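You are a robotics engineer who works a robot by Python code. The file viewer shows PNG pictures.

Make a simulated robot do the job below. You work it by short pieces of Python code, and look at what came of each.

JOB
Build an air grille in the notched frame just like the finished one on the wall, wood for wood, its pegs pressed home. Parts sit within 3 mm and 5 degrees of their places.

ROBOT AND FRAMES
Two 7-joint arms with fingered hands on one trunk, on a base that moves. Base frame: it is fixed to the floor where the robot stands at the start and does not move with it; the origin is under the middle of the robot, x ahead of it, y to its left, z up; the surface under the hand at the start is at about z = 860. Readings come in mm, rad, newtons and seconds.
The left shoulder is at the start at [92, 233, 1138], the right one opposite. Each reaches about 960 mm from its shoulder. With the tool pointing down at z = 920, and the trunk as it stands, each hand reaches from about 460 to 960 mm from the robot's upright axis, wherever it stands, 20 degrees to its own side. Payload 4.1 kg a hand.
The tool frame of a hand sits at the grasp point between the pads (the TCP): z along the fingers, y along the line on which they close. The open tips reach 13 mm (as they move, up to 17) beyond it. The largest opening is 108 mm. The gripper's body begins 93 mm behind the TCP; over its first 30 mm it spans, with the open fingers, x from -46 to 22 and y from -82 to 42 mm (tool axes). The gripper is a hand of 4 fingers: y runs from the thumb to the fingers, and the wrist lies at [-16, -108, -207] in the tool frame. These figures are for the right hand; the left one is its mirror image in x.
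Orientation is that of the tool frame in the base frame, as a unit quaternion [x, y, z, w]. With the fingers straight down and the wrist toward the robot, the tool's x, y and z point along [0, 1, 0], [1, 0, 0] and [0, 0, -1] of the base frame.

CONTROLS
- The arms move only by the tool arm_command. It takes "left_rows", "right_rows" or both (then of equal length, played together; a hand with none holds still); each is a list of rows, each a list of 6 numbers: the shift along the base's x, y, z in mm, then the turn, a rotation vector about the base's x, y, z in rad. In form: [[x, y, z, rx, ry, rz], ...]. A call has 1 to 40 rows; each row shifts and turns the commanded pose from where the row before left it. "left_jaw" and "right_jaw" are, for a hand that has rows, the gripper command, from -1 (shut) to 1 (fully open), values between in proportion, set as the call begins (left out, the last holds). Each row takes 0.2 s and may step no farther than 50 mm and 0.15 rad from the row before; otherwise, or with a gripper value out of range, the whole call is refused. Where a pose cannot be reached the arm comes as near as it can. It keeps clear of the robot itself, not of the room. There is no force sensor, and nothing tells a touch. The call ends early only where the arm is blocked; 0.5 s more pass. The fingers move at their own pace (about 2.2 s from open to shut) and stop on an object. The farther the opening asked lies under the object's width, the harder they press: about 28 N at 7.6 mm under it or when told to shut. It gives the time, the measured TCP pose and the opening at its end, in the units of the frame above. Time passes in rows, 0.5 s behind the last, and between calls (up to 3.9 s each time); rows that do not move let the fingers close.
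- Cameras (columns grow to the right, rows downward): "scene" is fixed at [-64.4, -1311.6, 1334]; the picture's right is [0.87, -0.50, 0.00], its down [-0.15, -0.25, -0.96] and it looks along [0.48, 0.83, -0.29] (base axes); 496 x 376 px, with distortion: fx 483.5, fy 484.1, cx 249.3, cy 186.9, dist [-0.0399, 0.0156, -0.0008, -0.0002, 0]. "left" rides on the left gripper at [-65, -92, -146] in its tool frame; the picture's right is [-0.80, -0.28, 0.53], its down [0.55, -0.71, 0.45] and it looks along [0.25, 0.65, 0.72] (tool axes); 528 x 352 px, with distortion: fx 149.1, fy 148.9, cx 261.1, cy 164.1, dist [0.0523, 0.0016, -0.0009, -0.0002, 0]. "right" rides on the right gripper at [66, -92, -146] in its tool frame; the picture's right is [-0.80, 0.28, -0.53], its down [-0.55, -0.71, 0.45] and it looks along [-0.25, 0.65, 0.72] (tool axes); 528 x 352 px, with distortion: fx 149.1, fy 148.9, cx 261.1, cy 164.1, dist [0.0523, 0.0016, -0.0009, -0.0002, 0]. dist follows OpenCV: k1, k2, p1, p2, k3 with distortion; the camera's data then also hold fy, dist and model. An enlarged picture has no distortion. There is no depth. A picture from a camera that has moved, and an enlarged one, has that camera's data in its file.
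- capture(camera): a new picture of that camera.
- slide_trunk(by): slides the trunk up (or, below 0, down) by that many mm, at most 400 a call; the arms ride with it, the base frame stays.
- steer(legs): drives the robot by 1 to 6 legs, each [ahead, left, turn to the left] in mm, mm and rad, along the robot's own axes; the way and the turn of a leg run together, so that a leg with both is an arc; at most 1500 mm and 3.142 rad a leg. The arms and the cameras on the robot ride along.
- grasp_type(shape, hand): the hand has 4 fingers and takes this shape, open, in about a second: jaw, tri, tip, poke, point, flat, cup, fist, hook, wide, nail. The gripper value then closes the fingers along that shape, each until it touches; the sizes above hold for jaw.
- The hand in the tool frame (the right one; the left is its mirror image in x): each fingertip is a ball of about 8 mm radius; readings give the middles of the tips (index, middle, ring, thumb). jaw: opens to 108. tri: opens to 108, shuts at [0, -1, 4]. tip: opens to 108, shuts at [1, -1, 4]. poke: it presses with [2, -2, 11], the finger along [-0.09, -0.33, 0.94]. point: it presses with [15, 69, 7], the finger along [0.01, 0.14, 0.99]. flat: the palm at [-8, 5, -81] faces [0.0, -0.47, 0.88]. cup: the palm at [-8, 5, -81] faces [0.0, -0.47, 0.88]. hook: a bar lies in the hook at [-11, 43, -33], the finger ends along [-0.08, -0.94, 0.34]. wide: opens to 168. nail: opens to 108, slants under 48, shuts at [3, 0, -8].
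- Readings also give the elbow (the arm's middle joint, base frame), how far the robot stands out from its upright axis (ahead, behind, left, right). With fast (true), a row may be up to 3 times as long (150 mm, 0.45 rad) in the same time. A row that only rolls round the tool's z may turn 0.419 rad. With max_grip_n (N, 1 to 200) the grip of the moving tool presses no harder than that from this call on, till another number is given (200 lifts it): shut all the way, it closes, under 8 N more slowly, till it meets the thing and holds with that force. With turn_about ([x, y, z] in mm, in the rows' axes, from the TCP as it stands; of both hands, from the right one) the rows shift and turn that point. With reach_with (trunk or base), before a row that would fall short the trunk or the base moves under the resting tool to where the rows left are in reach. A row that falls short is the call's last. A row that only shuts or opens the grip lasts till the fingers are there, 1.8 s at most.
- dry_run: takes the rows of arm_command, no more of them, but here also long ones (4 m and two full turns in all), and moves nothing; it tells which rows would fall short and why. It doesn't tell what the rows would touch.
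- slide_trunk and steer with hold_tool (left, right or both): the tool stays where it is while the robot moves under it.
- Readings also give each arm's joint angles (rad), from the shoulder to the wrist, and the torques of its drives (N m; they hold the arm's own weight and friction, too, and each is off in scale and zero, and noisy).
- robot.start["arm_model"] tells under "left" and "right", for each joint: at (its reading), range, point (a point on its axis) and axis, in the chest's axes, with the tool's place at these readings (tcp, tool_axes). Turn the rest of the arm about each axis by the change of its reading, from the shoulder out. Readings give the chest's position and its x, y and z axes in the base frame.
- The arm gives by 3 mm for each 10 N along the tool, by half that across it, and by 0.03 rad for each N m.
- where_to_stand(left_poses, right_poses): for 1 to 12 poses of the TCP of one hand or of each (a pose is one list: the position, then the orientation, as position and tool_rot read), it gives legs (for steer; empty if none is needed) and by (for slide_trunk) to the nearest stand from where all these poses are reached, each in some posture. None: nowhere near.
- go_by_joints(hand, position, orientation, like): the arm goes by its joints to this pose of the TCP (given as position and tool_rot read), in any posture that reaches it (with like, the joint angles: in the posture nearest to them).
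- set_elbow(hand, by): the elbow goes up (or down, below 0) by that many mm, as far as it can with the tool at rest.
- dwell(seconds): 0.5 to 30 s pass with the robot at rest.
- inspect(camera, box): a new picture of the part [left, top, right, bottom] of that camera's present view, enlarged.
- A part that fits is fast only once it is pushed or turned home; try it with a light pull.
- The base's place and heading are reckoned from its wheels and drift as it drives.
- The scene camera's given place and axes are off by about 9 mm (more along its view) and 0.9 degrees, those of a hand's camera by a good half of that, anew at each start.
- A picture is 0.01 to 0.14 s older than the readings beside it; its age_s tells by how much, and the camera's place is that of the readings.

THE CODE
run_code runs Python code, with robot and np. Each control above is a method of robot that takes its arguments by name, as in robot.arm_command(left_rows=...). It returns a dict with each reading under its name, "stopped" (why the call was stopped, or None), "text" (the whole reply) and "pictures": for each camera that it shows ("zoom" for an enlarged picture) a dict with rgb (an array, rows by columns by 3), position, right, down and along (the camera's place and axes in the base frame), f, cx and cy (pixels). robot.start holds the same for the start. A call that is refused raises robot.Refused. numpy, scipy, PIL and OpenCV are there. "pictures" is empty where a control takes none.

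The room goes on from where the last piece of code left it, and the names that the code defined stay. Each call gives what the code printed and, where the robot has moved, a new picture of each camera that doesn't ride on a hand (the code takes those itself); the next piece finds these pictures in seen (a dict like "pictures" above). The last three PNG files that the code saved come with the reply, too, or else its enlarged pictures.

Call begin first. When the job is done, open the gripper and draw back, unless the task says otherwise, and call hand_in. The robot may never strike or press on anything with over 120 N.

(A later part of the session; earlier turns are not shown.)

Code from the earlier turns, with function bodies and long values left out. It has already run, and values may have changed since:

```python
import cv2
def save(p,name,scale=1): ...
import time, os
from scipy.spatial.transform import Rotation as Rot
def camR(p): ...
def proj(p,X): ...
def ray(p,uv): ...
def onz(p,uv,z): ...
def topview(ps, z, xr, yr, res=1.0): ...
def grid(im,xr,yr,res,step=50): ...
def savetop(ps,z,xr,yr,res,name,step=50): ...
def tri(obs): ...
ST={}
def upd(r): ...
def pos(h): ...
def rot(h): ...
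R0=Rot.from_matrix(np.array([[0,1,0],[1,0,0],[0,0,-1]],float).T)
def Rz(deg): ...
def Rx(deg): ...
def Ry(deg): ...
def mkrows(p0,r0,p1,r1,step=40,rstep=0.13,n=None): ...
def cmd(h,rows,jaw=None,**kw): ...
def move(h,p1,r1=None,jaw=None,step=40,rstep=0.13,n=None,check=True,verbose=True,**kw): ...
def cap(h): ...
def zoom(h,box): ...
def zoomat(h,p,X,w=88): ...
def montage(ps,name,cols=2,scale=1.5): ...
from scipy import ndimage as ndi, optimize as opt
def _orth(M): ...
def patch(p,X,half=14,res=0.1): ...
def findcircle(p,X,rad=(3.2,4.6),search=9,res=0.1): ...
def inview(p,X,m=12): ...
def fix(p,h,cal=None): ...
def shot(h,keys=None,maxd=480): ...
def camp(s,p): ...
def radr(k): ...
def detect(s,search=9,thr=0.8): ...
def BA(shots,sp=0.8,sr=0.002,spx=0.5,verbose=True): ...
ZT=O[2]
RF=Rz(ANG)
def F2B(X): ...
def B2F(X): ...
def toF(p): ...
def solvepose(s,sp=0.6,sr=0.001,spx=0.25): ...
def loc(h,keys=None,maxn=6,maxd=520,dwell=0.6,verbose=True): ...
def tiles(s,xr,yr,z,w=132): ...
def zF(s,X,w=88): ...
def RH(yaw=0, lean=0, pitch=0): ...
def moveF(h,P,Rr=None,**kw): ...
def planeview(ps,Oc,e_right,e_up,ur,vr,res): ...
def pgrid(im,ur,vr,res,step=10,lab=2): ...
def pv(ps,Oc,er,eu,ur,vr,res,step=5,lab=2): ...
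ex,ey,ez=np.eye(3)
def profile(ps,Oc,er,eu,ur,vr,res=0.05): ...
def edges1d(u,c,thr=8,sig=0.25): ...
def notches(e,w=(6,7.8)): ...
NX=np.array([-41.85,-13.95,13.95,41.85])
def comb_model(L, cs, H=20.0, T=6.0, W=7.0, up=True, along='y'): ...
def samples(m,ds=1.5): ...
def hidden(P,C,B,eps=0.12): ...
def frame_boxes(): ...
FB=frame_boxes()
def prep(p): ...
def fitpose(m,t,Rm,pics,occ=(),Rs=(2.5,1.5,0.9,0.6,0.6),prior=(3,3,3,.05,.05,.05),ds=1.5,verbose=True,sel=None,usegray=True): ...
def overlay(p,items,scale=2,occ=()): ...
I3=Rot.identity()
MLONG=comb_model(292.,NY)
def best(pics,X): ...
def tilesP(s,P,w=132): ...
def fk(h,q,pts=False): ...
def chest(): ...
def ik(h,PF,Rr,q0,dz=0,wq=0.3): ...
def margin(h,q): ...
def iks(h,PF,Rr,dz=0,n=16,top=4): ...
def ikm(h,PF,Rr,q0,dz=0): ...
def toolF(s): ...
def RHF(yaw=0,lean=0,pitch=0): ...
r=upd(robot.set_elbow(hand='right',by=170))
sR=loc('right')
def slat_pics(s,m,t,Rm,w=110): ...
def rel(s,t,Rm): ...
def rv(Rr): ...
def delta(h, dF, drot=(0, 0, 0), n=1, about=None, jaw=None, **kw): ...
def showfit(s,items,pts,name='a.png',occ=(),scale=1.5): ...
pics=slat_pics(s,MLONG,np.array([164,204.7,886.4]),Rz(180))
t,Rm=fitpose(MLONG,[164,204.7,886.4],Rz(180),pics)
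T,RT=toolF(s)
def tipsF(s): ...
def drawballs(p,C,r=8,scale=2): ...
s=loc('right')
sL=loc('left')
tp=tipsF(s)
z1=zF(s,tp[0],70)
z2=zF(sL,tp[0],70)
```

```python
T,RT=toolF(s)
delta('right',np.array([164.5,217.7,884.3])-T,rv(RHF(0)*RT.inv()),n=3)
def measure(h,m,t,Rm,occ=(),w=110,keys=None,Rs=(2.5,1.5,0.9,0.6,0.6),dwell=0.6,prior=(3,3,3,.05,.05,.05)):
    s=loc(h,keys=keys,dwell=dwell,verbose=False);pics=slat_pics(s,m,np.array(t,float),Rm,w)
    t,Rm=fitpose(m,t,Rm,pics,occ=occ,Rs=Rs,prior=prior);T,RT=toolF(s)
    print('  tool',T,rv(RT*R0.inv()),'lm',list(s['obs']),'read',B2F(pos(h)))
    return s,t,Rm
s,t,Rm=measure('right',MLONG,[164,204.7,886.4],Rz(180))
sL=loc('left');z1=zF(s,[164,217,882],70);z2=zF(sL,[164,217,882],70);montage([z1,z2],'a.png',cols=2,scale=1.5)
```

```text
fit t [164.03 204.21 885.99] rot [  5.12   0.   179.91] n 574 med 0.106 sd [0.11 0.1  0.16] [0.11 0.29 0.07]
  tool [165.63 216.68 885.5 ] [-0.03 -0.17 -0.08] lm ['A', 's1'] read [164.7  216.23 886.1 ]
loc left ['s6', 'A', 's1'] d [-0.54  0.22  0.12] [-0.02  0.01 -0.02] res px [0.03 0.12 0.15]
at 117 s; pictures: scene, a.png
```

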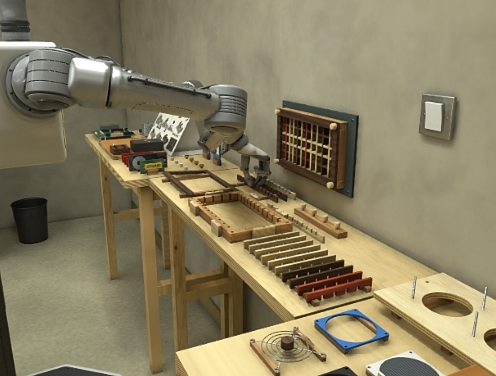

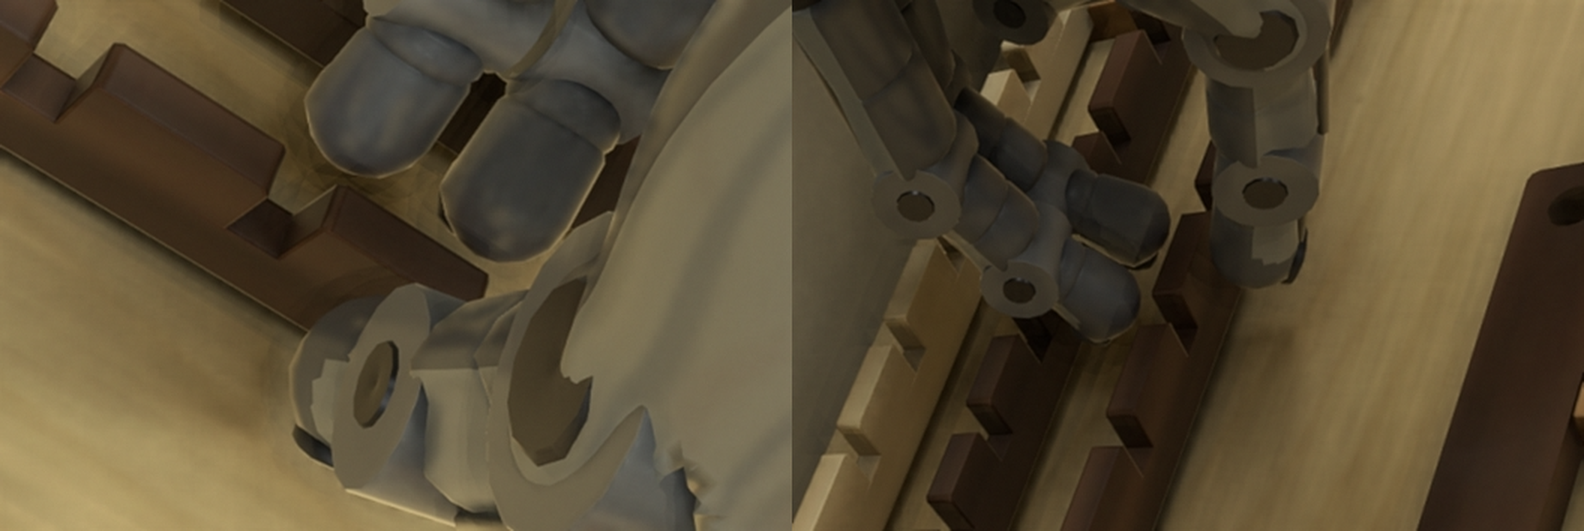

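```python
def eul(Rm,flip=None):
    M=Rm.as_matrix()
    if flip is None: flip=M[0,0]<0
    return rv(Rm*Rz(180)) if flip else rv(Rm)
import inspect as _i
src=_i.getsource(fitpose) if False else None
_fit0=fitpose
def fitcost(m,t,Rm,pics,occ=()):
    P,D=samples(m,1.5);W=Rm.apply(P)+t;WD=Rm.apply(D);done={};tot=[]
    for p in pics[::-1]:
        prep(p);h,w=p['rgb'].shape[:2];key=tuple(np.round(p['position'],2))
        if key not in done:
            hid=hidden(P,Rm.inv().apply(p['position']-t),m['B'])
            for B,bt,bR in occ: hid|=hidden(bR.inv().apply(W-bt),bR.inv().apply(p['position']-bt),B)
            done[key]=hid
        uv=proj(p,W);tg=proj(p,W+WD*0.5)-uv;ln=np.linalg.norm(tg,axis=1)
        ok=~done[key]&(uv[:,0]>10)&(uv[:,0]<w-10)&(uv[:,1]>10)&(uv[:,1]<h-10)&(ln>1e-3);i=np.where(ok)[0]
        if len(i)==0: continue
        done[key]=done[key]|ok;n=np.stack([-tg[i,1],tg[i,0]],1)/ln[i,None];u=uv[i]
        f=lambda q:np.stack([ndi.map_coordinates(p['lg'][...,c],[q[:,1],q[:,0]],order=1) for c in range(3)],-1)
        G=np.linalg.norm(f(u+n*0.8)-f(u-n*0.8),axis=1);g=p['gray'][u[:,1].astype(int),u[:,0].astype(int)]
        tot.append(np.sqrt(G[~g]))
    return float(np.concatenate(tot).mean())
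def fitmulti(m,t,Rm,pics,occ=(),rolls=(0,-3,3),prior=(3,3,3,.05,.05,.05),Rs=(2.5,1.5,0.9,0.6),ax=None,shifts=((0,0,0),)):
    if ax is None: ax=ey if np.ptp(samples(m,20)[0][:,1])>50 else ex
    out=[]
    for sh in shifts:
      for r_ in rolls:
        a,b=_fit0(m,np.array(t,float)+sh,Rm*Rot.from_rotvec(np.radians(r_)*ax),pics,occ=occ,Rs=Rs,prior=prior,verbose=False,ds=2.5)
        out.append((fitcost(m,a,b,pics,occ),a,b))
    out.sort(key=lambda o:-o[0]);_,a,b=out[0]
    a,b=_fit0(m,a,b,pics,occ=occ,Rs=(0.7,0.5,0.5),prior=prior,verbose=False)
    print('  fit',a,'rot',eul(b),'score',round(fitcost(m,a,b,pics,occ),3),[round(o[0],3) for o in out])
    return a,b
def measure(h,m,t,Rm,occ=(),w=110,keys=None,dwell=0.6,**kw):
    s=loc(h,keys=keys,dwell=dwell,verbose=False);pics=slat_pics(s,m,np.array(t,float),Rm,w)
    t,Rm=fitmulti(m,t,Rm,pics,occ=occ,**kw);T,RT=toolF(s)
    print('  tool',T,rv(RT*R0.inv()),'lm',list(s['obs']),'read',B2F(pos(h)))
    return s,t,Rm
t0=time.time();fitmulti(MLONG,[164,204.7,886.4],Rz(180),s['T'][:7]);print(time.time()-t0)
delta('right',[-1,0.7,-1.7])
s,t,Rm=measure('right',MLONG,[164,204.7,886.4],Rz(180))
r=cmd('right',[[0]*6],jaw=-1,max_grip_n=12);r=cmd('right',[[0]*6]*4);print(r['right_finger_gap'],r['right_fingertips'])
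s,t,Rm=measure('right',MLONG,t,Rm)
showfit(s,[(MLONG,t,Rm)],[[164,330,880],[164,240,880],[164,70,880]])
```

```text
fit [164.   204.18 886.02] rot [ 0.02  3.24 -0.  ] score 0.477 [0.476, 0.476, 0.468]
1.9670443534851074
  fit [163.94 204.36 886.22] rot [0.1  3.4  0.01] score 0.476 [0.476, 0.476, 0.468]
  tool [164.62 217.3  885.32] [-0.   -0.17 -0.18] lm ['A', 's1'] read [164.53 217.12 886.  ]
0.1 [[9.7, 7.3, 5.1], [-10.3, 8.6, 4.0], [-26.8, -3.6, -71.3], [0.9, -9.8, 2.7]]
  fit [163.   204.59 886.43] rot [0.09 1.64 0.02] score 0.495 [0.495, 0.495, 0.495]
  tool [164.92 217.51 884.52] [ 0.11 -0.03 -0.08] lm ['A', 's1'] read [164.09 217.48 884.1 ]
at 121 s; pictures: scene, a.png
```

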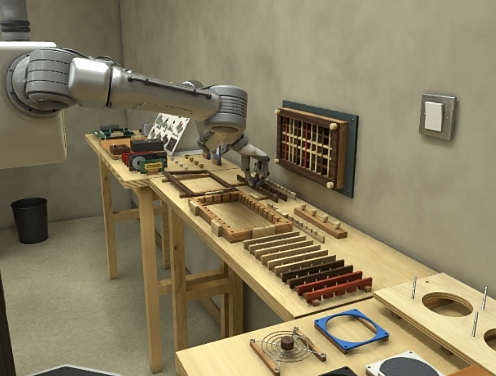

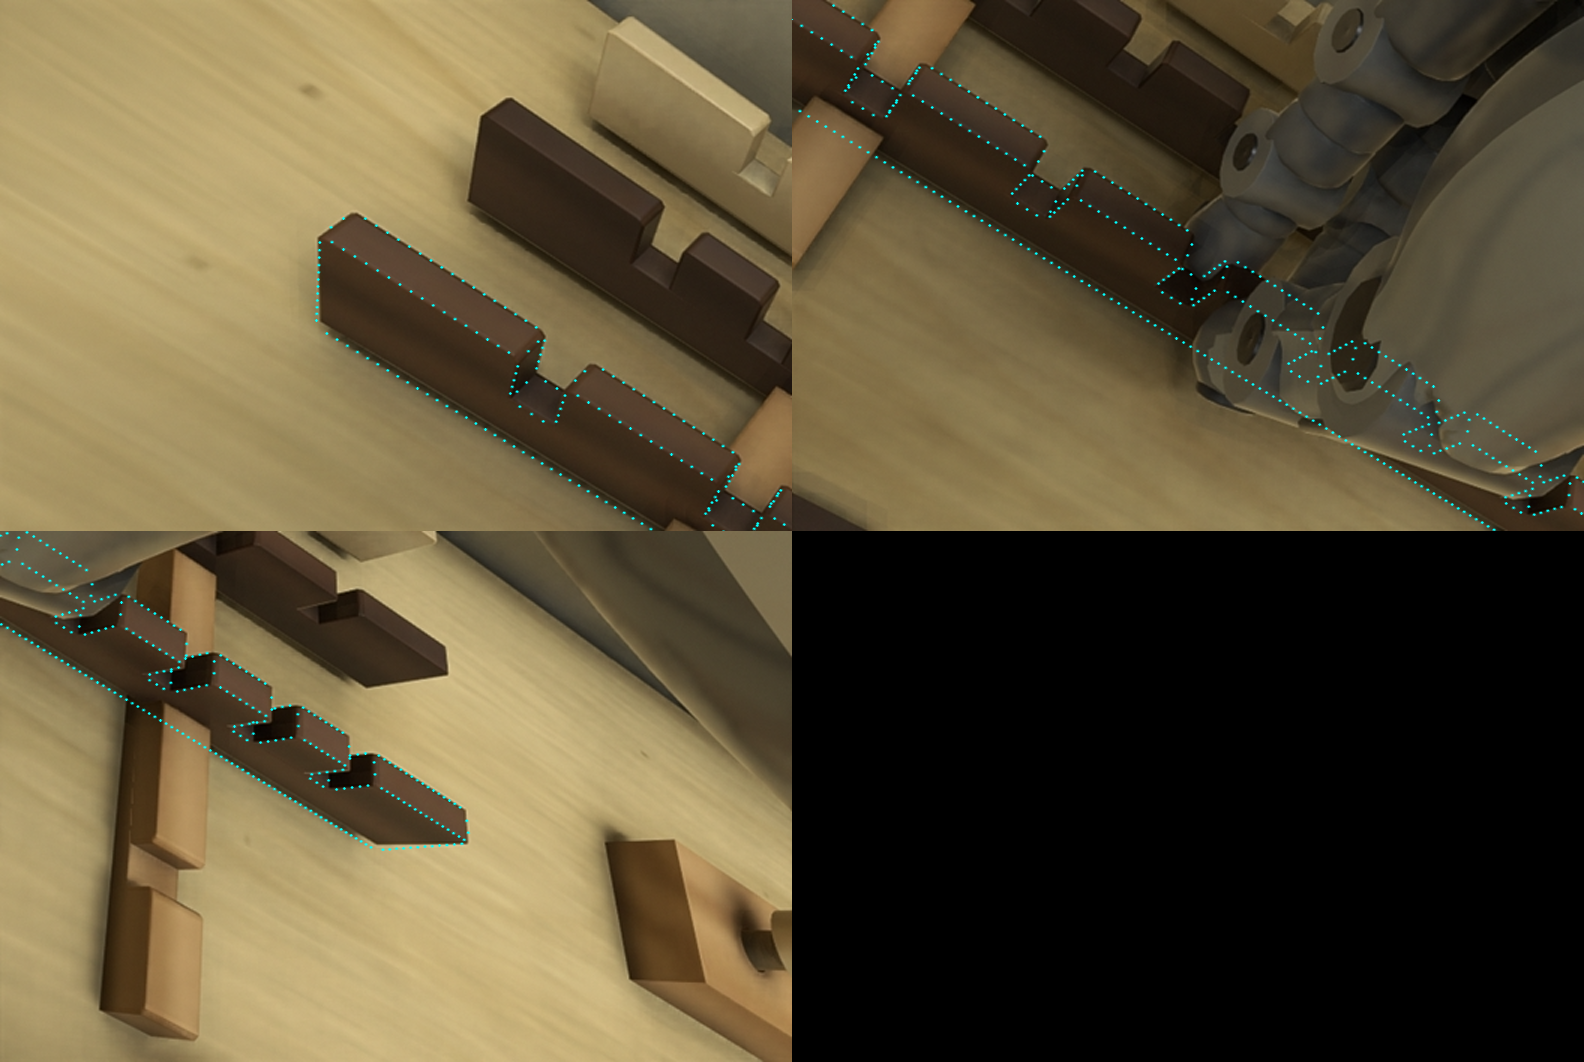

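```python
delta('right',[0,0,25],n=5)
s,t,Rm=measure('right',MLONG,t+[0,0,25],Rz(180),shifts=((0,0,0),(0,0,-3),(0,0,3)),rolls=(0,))
print(ST['right_finger_gap'],ST['right_fingertips'],rel(s,t,Rm)[0])
sL=loc('left');z2=zF(sL,[164,217,905],70)
showfit(s,[(MLONG,t,Rm)],[[164,330,905],[164,240,905],[164,70,905]]);save(z2,'b.png',2)
```

```text
fit [162.57 204.77 910.28] rot [ 1.1   1.48 -0.57] score 0.466 [0.465, 0.463, 0.264]
  tool [164.52 217.6  908.15] [ 0.01  0.03 -0.08] lm ['A', 's1'] read [164.2 218.7 908.8]
0.1 [[10.1, 6.6, 4.6], [-10.3, 8.6, 4.0], [-26.8, -3.6, -71.3], [1.1, -8.8, 3.6]] [-12.84  -1.93  -2.13]
loc left ['s6', 'A', 's1'] d [-0.57  0.02  0.29] [0.   0.05 0.02] res px [0.13 0.14 0.04]
at 123 s; pictures: scene, a.png, b.png
```

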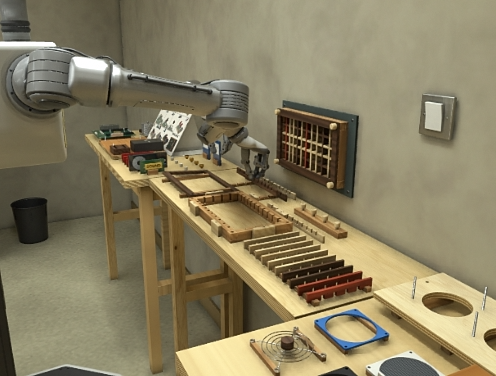

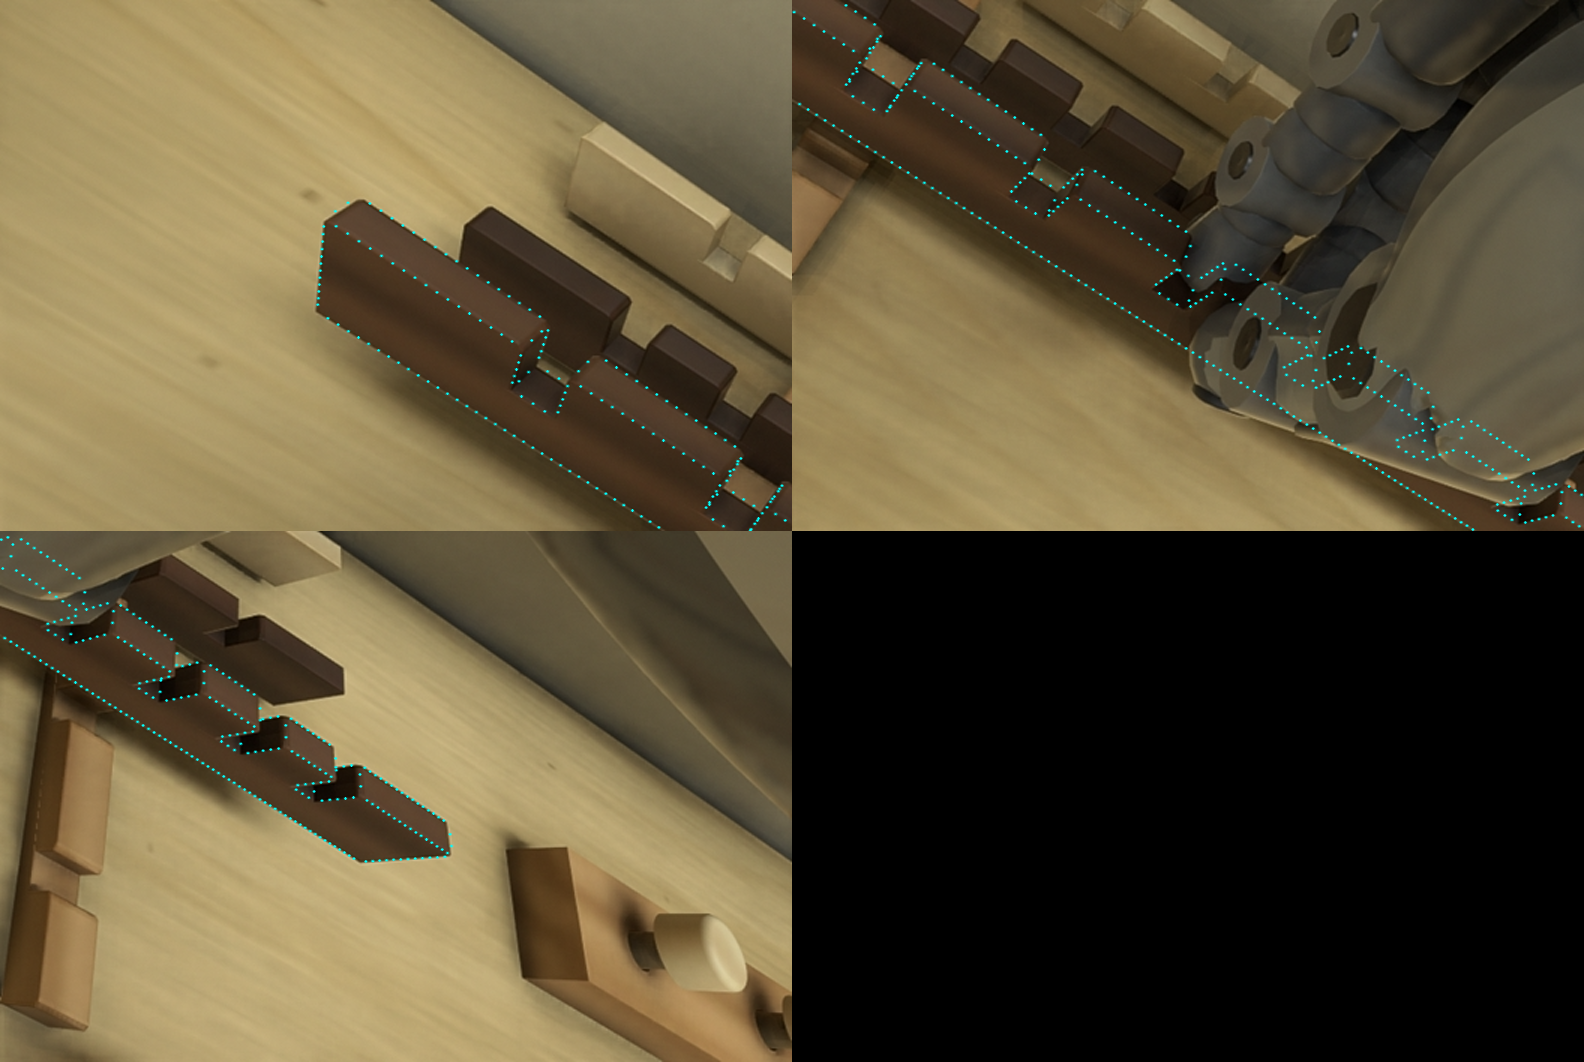

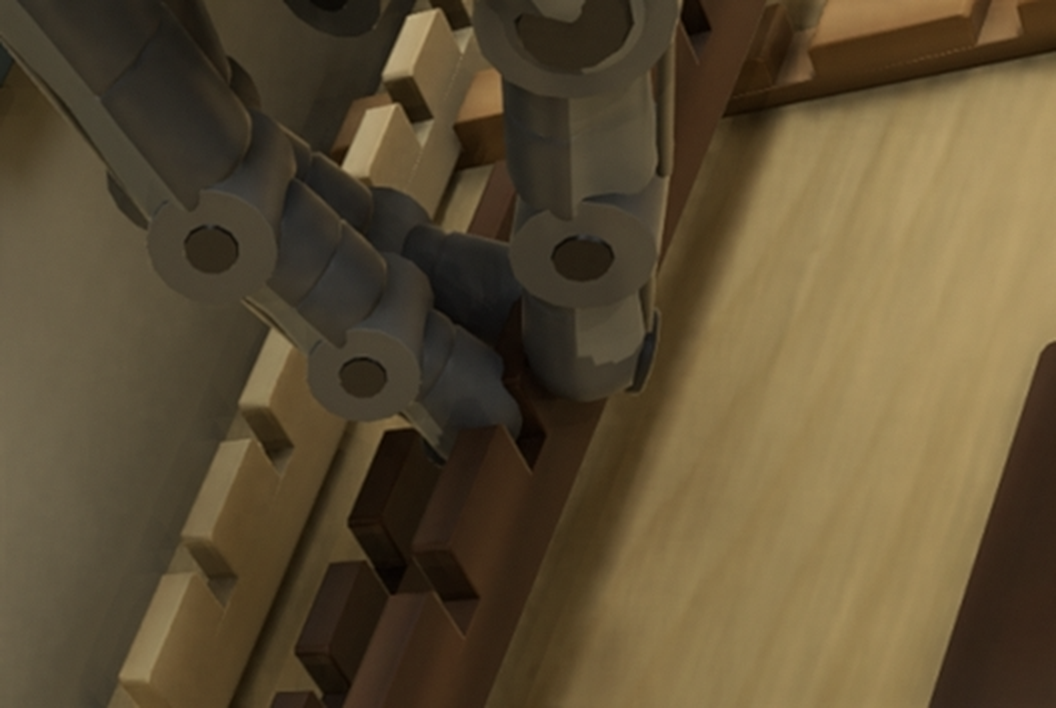

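```python
GR=rel(s,t,Rm)
moveF('right',[150,217,935],RH(0),step=10)
moveF('right',[60,200,950],RH(0),step=20)
moveF('right',[20,0,960],RH(20),step=25,rstep=0.08)
print(ST['right_elbow'],ST['right_joint angles'])
def turnrows(h,PF,yaw0,yaw1,dstep=6):
    n=int(np.ceil(abs(yaw1-yaw0)/dstep));d=(F2B(np.array(PF,float))-pos(h))/n
    return [list(map(float,np.r_[d,0,0,np.radians(yaw1-yaw0)/n]))]*n
rows=turnrows('right',[-42,-13,960],20,180)
print(robot.dry_run(right_rows=rows)['text'])
```

```text
right at [717.7  16.6 935.9] err [-0.31 -3.95  0.9 ] rot err deg [-0.08 -0.08 -0.01] gap 0.1
right at [626.2  14.9 948.3] err [-0.74  4.05 -1.7 ] rot err deg [ 0.08 -0.08 -0.17] gap 0.1
right at [ 571.3 -186.5  959.8] err [ 0.32 -1.21 -0.2 ] rot err deg [0.07 0.09 0.05] gap 0.1
[334.1, -530.8, 1260.9] [1.234, 1.211, -1.613, 2.307, 0.552, -1.009, 1.47]
every row is in reach
right fingertips at the last pose, as now bent (base frame): [[503.0, -204.0, 956.0], [502.0, -184.0, 957.0], [515.0, -168.0, 1032.0], [518.0, -196.0, 958.0]]
at 129 s; pictures: scene
```

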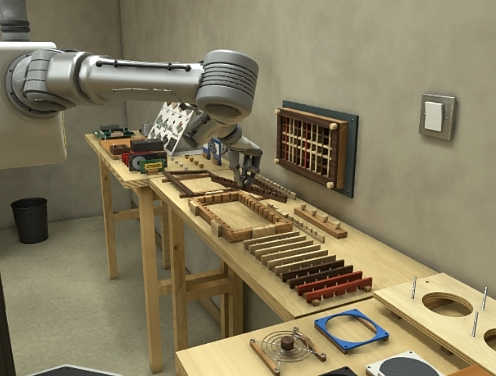

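```python
r=cmd('right',rows[:13]);print(r['right_joint angles'],B2F(r['right_elbow']),B2F(pos('right')))
r=cmd('right',rows[13:]);print(r['right_joint angles'],B2F(r['right_elbow']),B2F(pos('right')),r['right_finger_gap'])
moveF('left',[20,300,990],RH(-25))
sR=loc('right');sL=loc('left');print(toolF(sR)[0],eul(toolF(sR)[1]*R0.inv()))
montage([sR['raw'],sL['raw']],'a.png',cols=1,scale=2)
```

```text
[1.534, 1.227, -1.73, 2.044, 2.133, -0.637, -0.88] [-178.2  -343.37 1335.7 ] [ -8.7   -8.35 960.5 ]
[1.491, 0.946, -1.553, 1.833, 2.224, -1.522, -2.004] [-114.18 -262.66 1300.2 ] [-41.08 -16.08 961.7 ] 0.1
left at [595.1 115.7 989.5] err [-0.01  1.96 -0.5 ] rot err deg [ 0.06 -0.1   0.28] gap 14.6
loc right ['s2', 'C', 's3', 's4', 's6'] d [-1.98 -0.89  0.71] [-0.11  0.02  0.04] res px [0.55 0.49 0.12 0.01 0.2 ]
loc left ['B', 's6', 's5', 'A', 's1', 's2'] d [ 0.56 -0.57  0.18] [0.04 0.04 0.05] res px [0.16 0.32 0.12 0.15 0.26 0.15]
[-41.89 -15.07 960.86] [0.11 0.01 0.08]
at 137 s; pictures: scene, a.png
```

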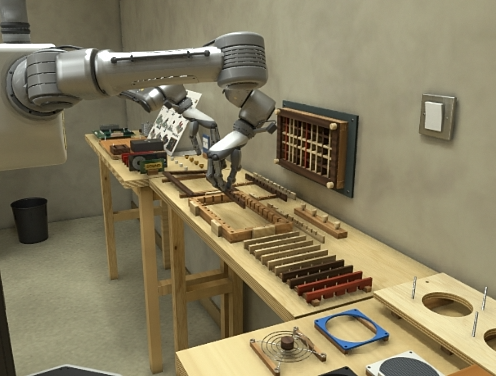

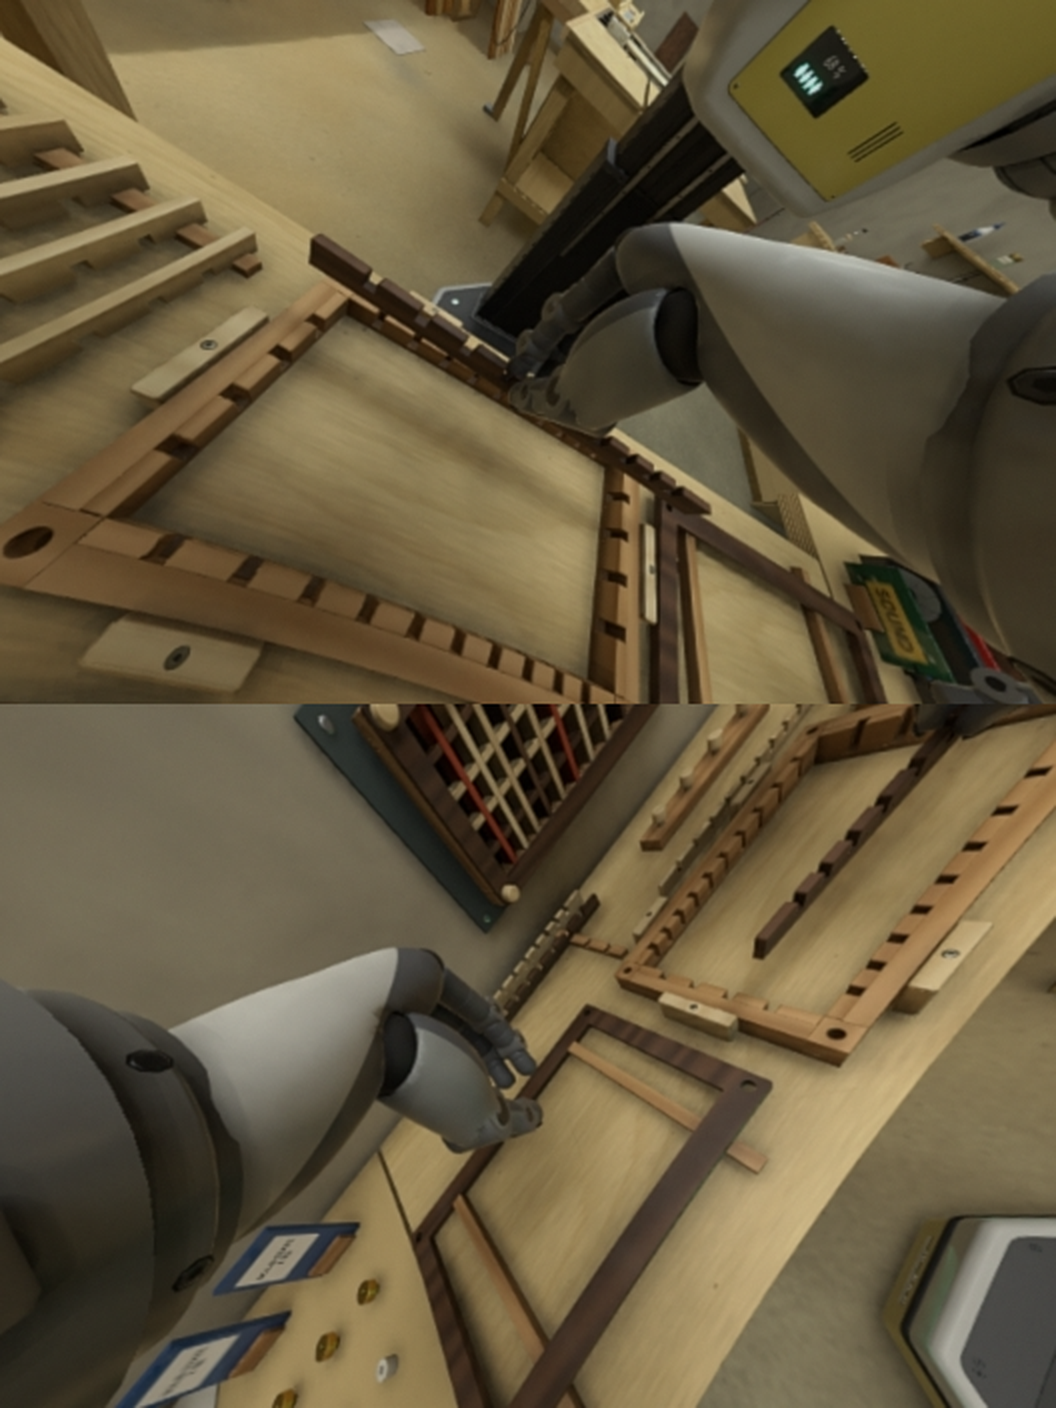

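```python
solvepose.__defaults__=(1.2,0.002,0.25)
OCCF=[(FB,np.zeros(3),I3)]
def stereo(hs,m,t,Rm,occ=OCCF,w=110,**kw):
    upd(robot.dwell(seconds=0.7));S=[];pics=[]
    for h in hs:
        s=loc(h,dwell=0,verbose=False,maxn=6);pics+=slat_pics(s,m,np.array(t,float),Rm,w);S.append(s)
    if t is None: return
    t,Rm=fitmulti(m,t,Rm,pics,occ=occ,**kw);T,RT=toolF(S[0])
    print('  tool',T,eul(RT*R0.inv()),'lm',[list(s['obs']) for s in S],'in hand',rel(S[0],t,Rm)[0])
    return S,t,Rm
def ends(t,Rm,long=True):
    e=np.array([[0,142,-20],[0,-142,-20]]) if long else np.array([[72,0,-20],[-72,0,-20]])
    return Rm.apply(e)+t
def correct(s,t,Rm,tt,Rt,n=None,gain=1.0,roll=True):
    T,RT=toolF(s);d=(np.array(tt,float)-t)*gain;dr=rv(Rt*Rm.inv())*gain
    if n is None: n=int(max(1,np.ceil(np.linalg.norm(d)/8)))
    delta(s['h'],d,dr,n=n,about=t-T)
    return t+d,Rot.from_rotvec(np.radians(dr))*Rm
moveF('left',[30,255,975],RH(-30))
s=loc('right',verbose=False);T,RT=toolF(s);t=T+RT.apply(GR[0]);Rm=RT*GR[1]
S,t,Rm=stereo(('right','left'),MLONG,t,Rm)
t,Rm=correct(S[0],t,Rm,[NX[0],0,ZT+26],I3)
S,t,Rm=stereo(('right','left'),MLONG,t,Rm);print(ends(t,Rm))
for s in S: fitmulti(MLONG,t,Rm,s['T'],occ=OCCF,rolls=(0,))
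it=[(MLONG,t,Rm)]
montage([overlay(best(S[0]['T'],t+[0,-130,-10]),it,1.5,OCCF),overlay(best(S[0]['T'],t+[0,130,-10]),it,1.5,OCCF),overlay(best(S[1]['T'],t+[0,130,-10]),it,1.5,OCCF),overlay(best(S[1]['T'],t+[0,-100,-10]),it,1.5,OCCF)],'a.png',2,1)
```

```text
left at [601.4  68.5 975.2] err [-0.06  0.42  0.2 ] rot err deg [ 0.1   0.31 -0.  ] gap 14.6
  fit [-39.51  -2.42 963.1 ] rot [-2.42 -1.28 -0.97] score 0.404 [0.404, 0.403, 0.403]
  tool [-41.82 -15.16 960.84] [0.11 0.04 0.08] lm [['s2', 'C', 's3', 's4', 's6'], ['B', 's6', 's5', 'A', 's1', 's2']] in hand [-12.75  -2.33  -2.24]
  fit [-42.86   0.1  914.63] rot [ 2.3  -1.43 -0.27] score 0.567 [0.568, 0.568, 0.567]
  tool [-44.43 -12.23 911.55] [2.11 1.1  1.16] lm [['s3', 's4', 'D', 's6', 'B'], ['B', 's6', 's5', 'A', 's1', 's2']] in hand [-12.41  -1.77  -2.65]
[[ -41.76  142.79  900.36]
 [ -42.95 -140.98  888.95]]
  fit [-42.85   0.06 914.57] rot [ 2.32 -1.19 -0.28] score 0.626 [0.628]
  fit [-42.46  -1.33 912.46] rot [ 1.78 -1.48 -0.37] score 0.527 [0.528]
at 143 s; pictures: scene, a.png
```

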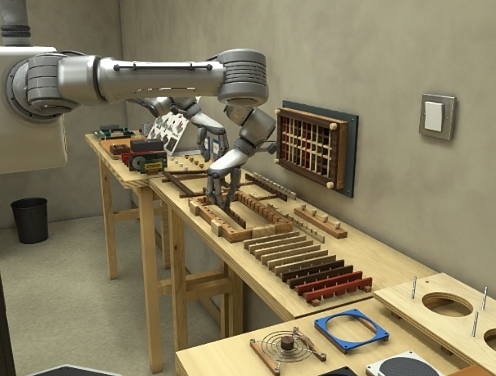

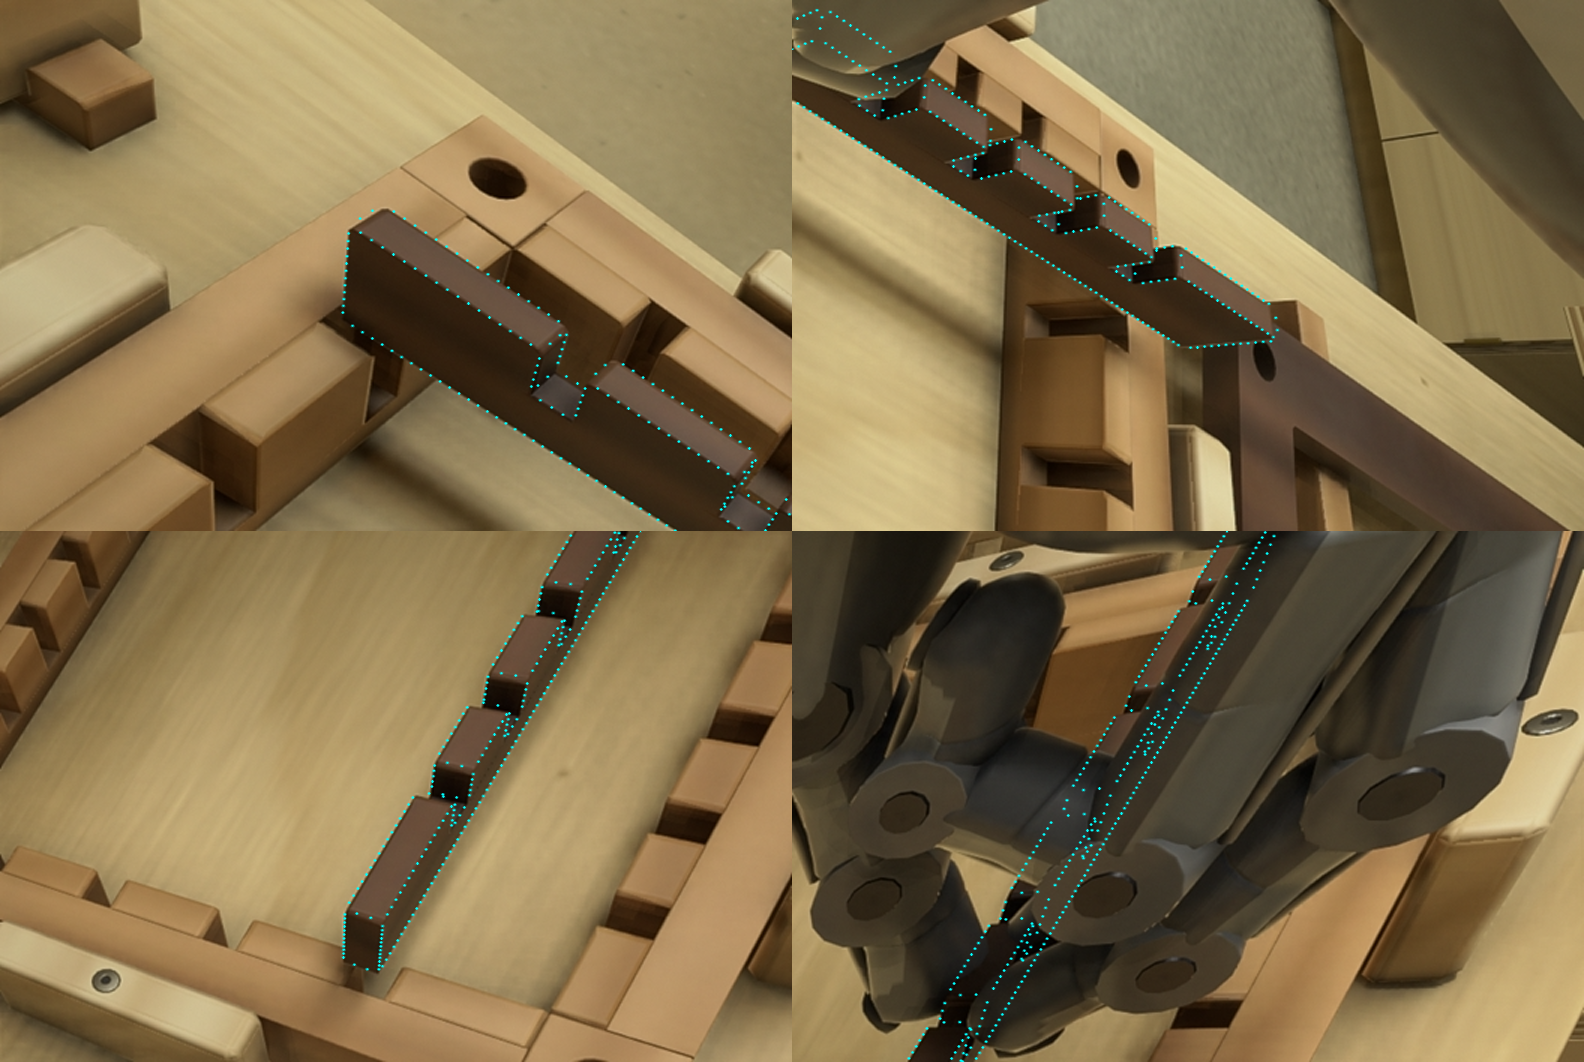

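```python
def show2(S,m,t,Rm,name='a.png',long=True,occ=OCCF,items=()):
    it=[(m,t,Rm)]+list(items);e=ends(t,Rm,long);ims=[]
    for s in S:
        for X in e:
            if inview(s['F'],X,0) and s['T']: ims.append(overlay(best(s['T'],X+[0,0,5]),it,1.5,occ))
    montage(ims,name,2,1)
t,Rm=correct(S[0],t,Rm,[NX[0],0,ZT+27],I3,n=2)
S,t,Rm=stereo(('right','left'),MLONG,t,Rm);print(ends(t,Rm))
upd(robot.dwell(seconds=5))
S,t,Rm=stereo(('right','left'),MLONG,t,Rm);print(ends(t,Rm))
show2(S,MLONG,t,Rm)
```

```text
fit [-41.6    0.54 914.55] rot [-1.02 -0.89 -1.1 ] score 0.566 [0.567, 0.567, 0.312]
  tool [-43.41 -12.23 912.64] [0.25 2.71 1.47] lm [['s3', 's4', 'D', 's6', 'B'], ['B', 's6', 's5', 'A', 's1', 's2']] in hand [-12.73  -2.04  -1.95]
[[ -38.55  142.13  892.04]
 [ -44.04 -141.77  897.07]]
  fit [-41.4    0.52 914.72] rot [-1.34 -1.35 -1.62] score 0.57 [0.569, 0.569, 0.569]
  tool [-43.42 -12.27 912.62] [0.25 2.73 1.46] lm [['s3', 's4', 'D', 's6', 'B'], ['B', 's6', 's5', 'A', 's1', 's2']] in hand [-12.74  -2.25  -2.14]
[[ -36.87  141.95  891.46]
 [ -45.   -141.86  898.01]]
at 150 s; pictures: scene, a.png
```

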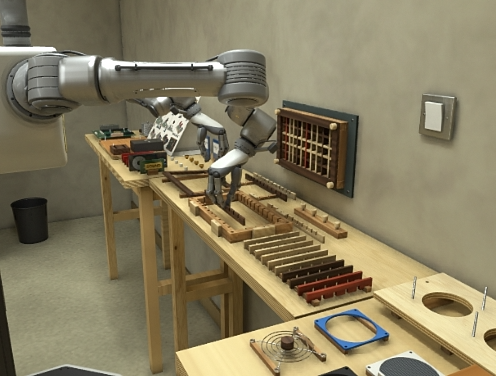

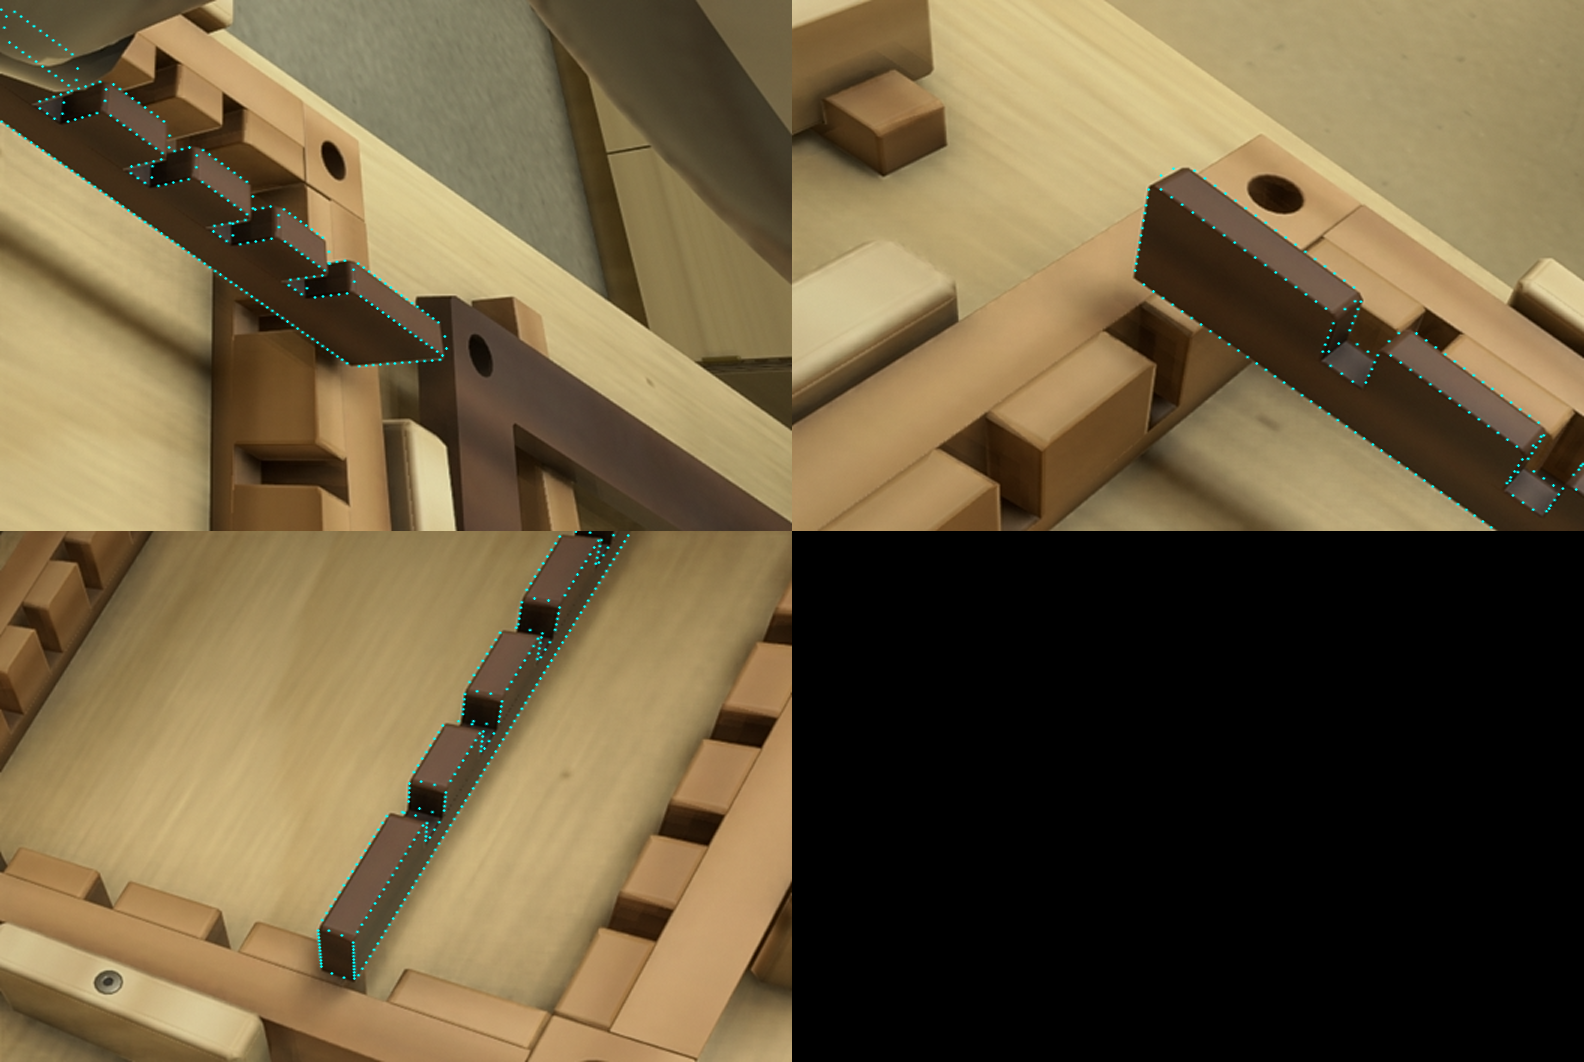

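```python
def quick(s,m,t,Rm,occ=OCCF,w=130,**kw):
    # camera pose as in s (robot at rest), new pictures
    s=dict(s);s['T']=[];pics=slat_pics(s,m,t,Rm,w)
    t,Rm=_fit0(m,t,Rm,pics,occ=occ,Rs=(2.5,1.5,0.9,0.6),verbose=False,ds=2.5)
    print('  t',ST['clock'],t,eul(Rm),round(fitcost(m,t,Rm,pics,occ),3),ST['right_fingertips']);return t,Rm
for i in range(4):
    upd(robot.dwell(seconds=0.5));t,Rm=quick(S[0],MLONG,t,Rm)
r=cmd('right',[[0]*6]*5,jaw=-1,max_grip_n=200);print(r['right_finger_gap'])
for i in range(4):
    upd(robot.dwell(seconds=1));t,Rm=quick(S[0],MLONG,t,Rm)
```

```text
t 150.8 [-41.25   0.78 914.83] [-1.49 -0.93 -1.52] 0.658 [[10.1, 6.6, 4.6], [-9.4, 8.0, 3.7], [-26.8, -3.6, -71.3], [1.1, -8.8, 3.6]]
  t 151.3 [-41.27   0.76 914.8 ] [-1.45 -0.93 -1.54] 0.657 [[10.1, 6.6, 4.6], [-9.7, 7.2, 4.3], [-26.8, -3.6, -71.3], [1.1, -8.8, 3.6]]
  t 151.8 [-41.05   0.41 915.37] [ 0.3   0.07 -2.12] 0.657 [[10.1, 6.6, 4.6], [-8.3, 7.4, 3.6], [-26.8, -3.6, -71.3], [1.1, -8.8, 3.6]]
  t 152.3 [-41.07   0.63 915.34] [ 0.15  0.04 -1.99] 0.658 [[10.1, 6.6, 4.6], [-8.3, 7.4, 3.6], [-26.8, -3.6, -71.3], [1.1, -8.8, 3.6]]
0.0
  t 154.8 [-41.12   2.55 914.55] [ 0.35  5.77 -2.09] 0.28 [[9.5, 1.9, 3.9], [-7.6, 8.6, 4.1], [-27.4, -4.4, -70.6], [1.6, -5.7, 2.1]]
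  t 155.8 [-40.76   2.74 915.25] [ 0.55  9.09 -2.25] 0.28 [[10.4, 2.1, 3.2], [-8.9, 9.2, 3.9], [-27.4, -4.4, -70.6], [1.6, -5.7, 2.1]]
  t 156.8 [-40.66   3.33 915.09] [-0.14 11.41 -2.18] 0.259 [[6.9, 2.2, 3.9], [-10.1, 7.9, 2.9], [-27.4, -4.4, -70.6], [1.6, -5.7, 2.1]]
  t 157.8 [-42.69   3.95 912.67] [ 1.65 14.92 -2.9 ] 0.259 [[9.1, 5.0, 3.8], [-8.8, 6.7, 3.2], [-27.4, -4.4, -70.6], [2.7, 0.1, 0.2]]
at 158 s; pictures: scene, 731_zoom.png, 732_zoom.png, 733_zoom.png
```

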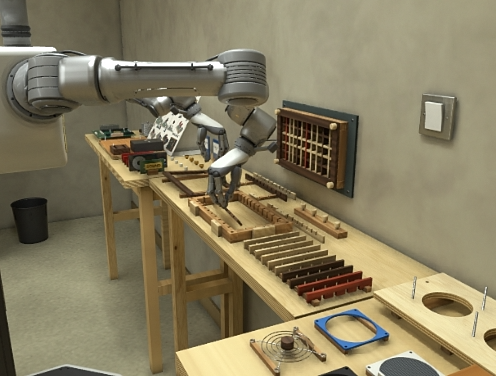

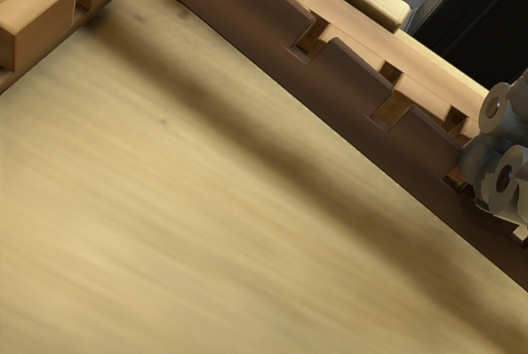

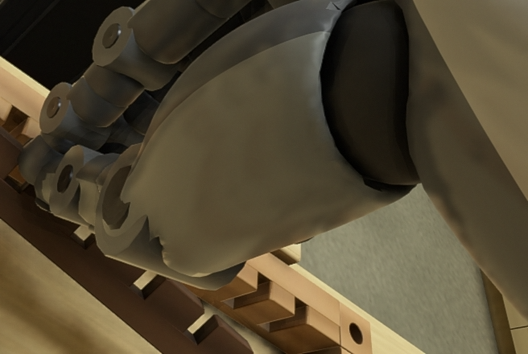

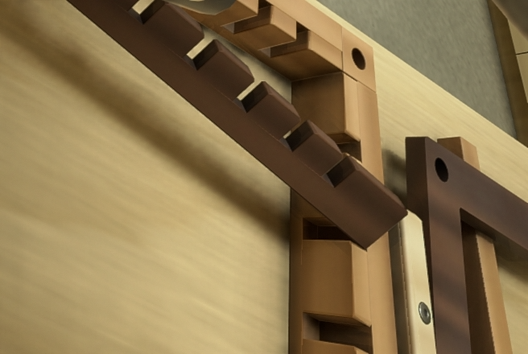

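```python
sR=loc('right',dwell=0);sL=loc('left',dwell=0)
montage([sR['raw'],sL['raw']],'a.png',cols=1,scale=2)
T,RT=toolF(sR)
montage([zF(sR,T,80),zF(sL,T,80),zF(sR,[-60,-140,910],160),zF(sL,[-20,140,900],120)],'b.png',2,1.5)
```

```text
loc right ['s3', 's4', 's6', 'B'] d [-1.11 -0.93  0.11] [-0.14  0.01 -0.05] res px [0.09 0.14 0.49 2.8 ]
loc left ['B', 's6', 's5', 'A', 's1', 's2'] d [ 0.47 -0.99  0.35] [0.13 0.05 0.01] res px [5.01 0.84 0.69 1.5  0.62 0.13]
at 158 s; pictures: a.png, b.png
```

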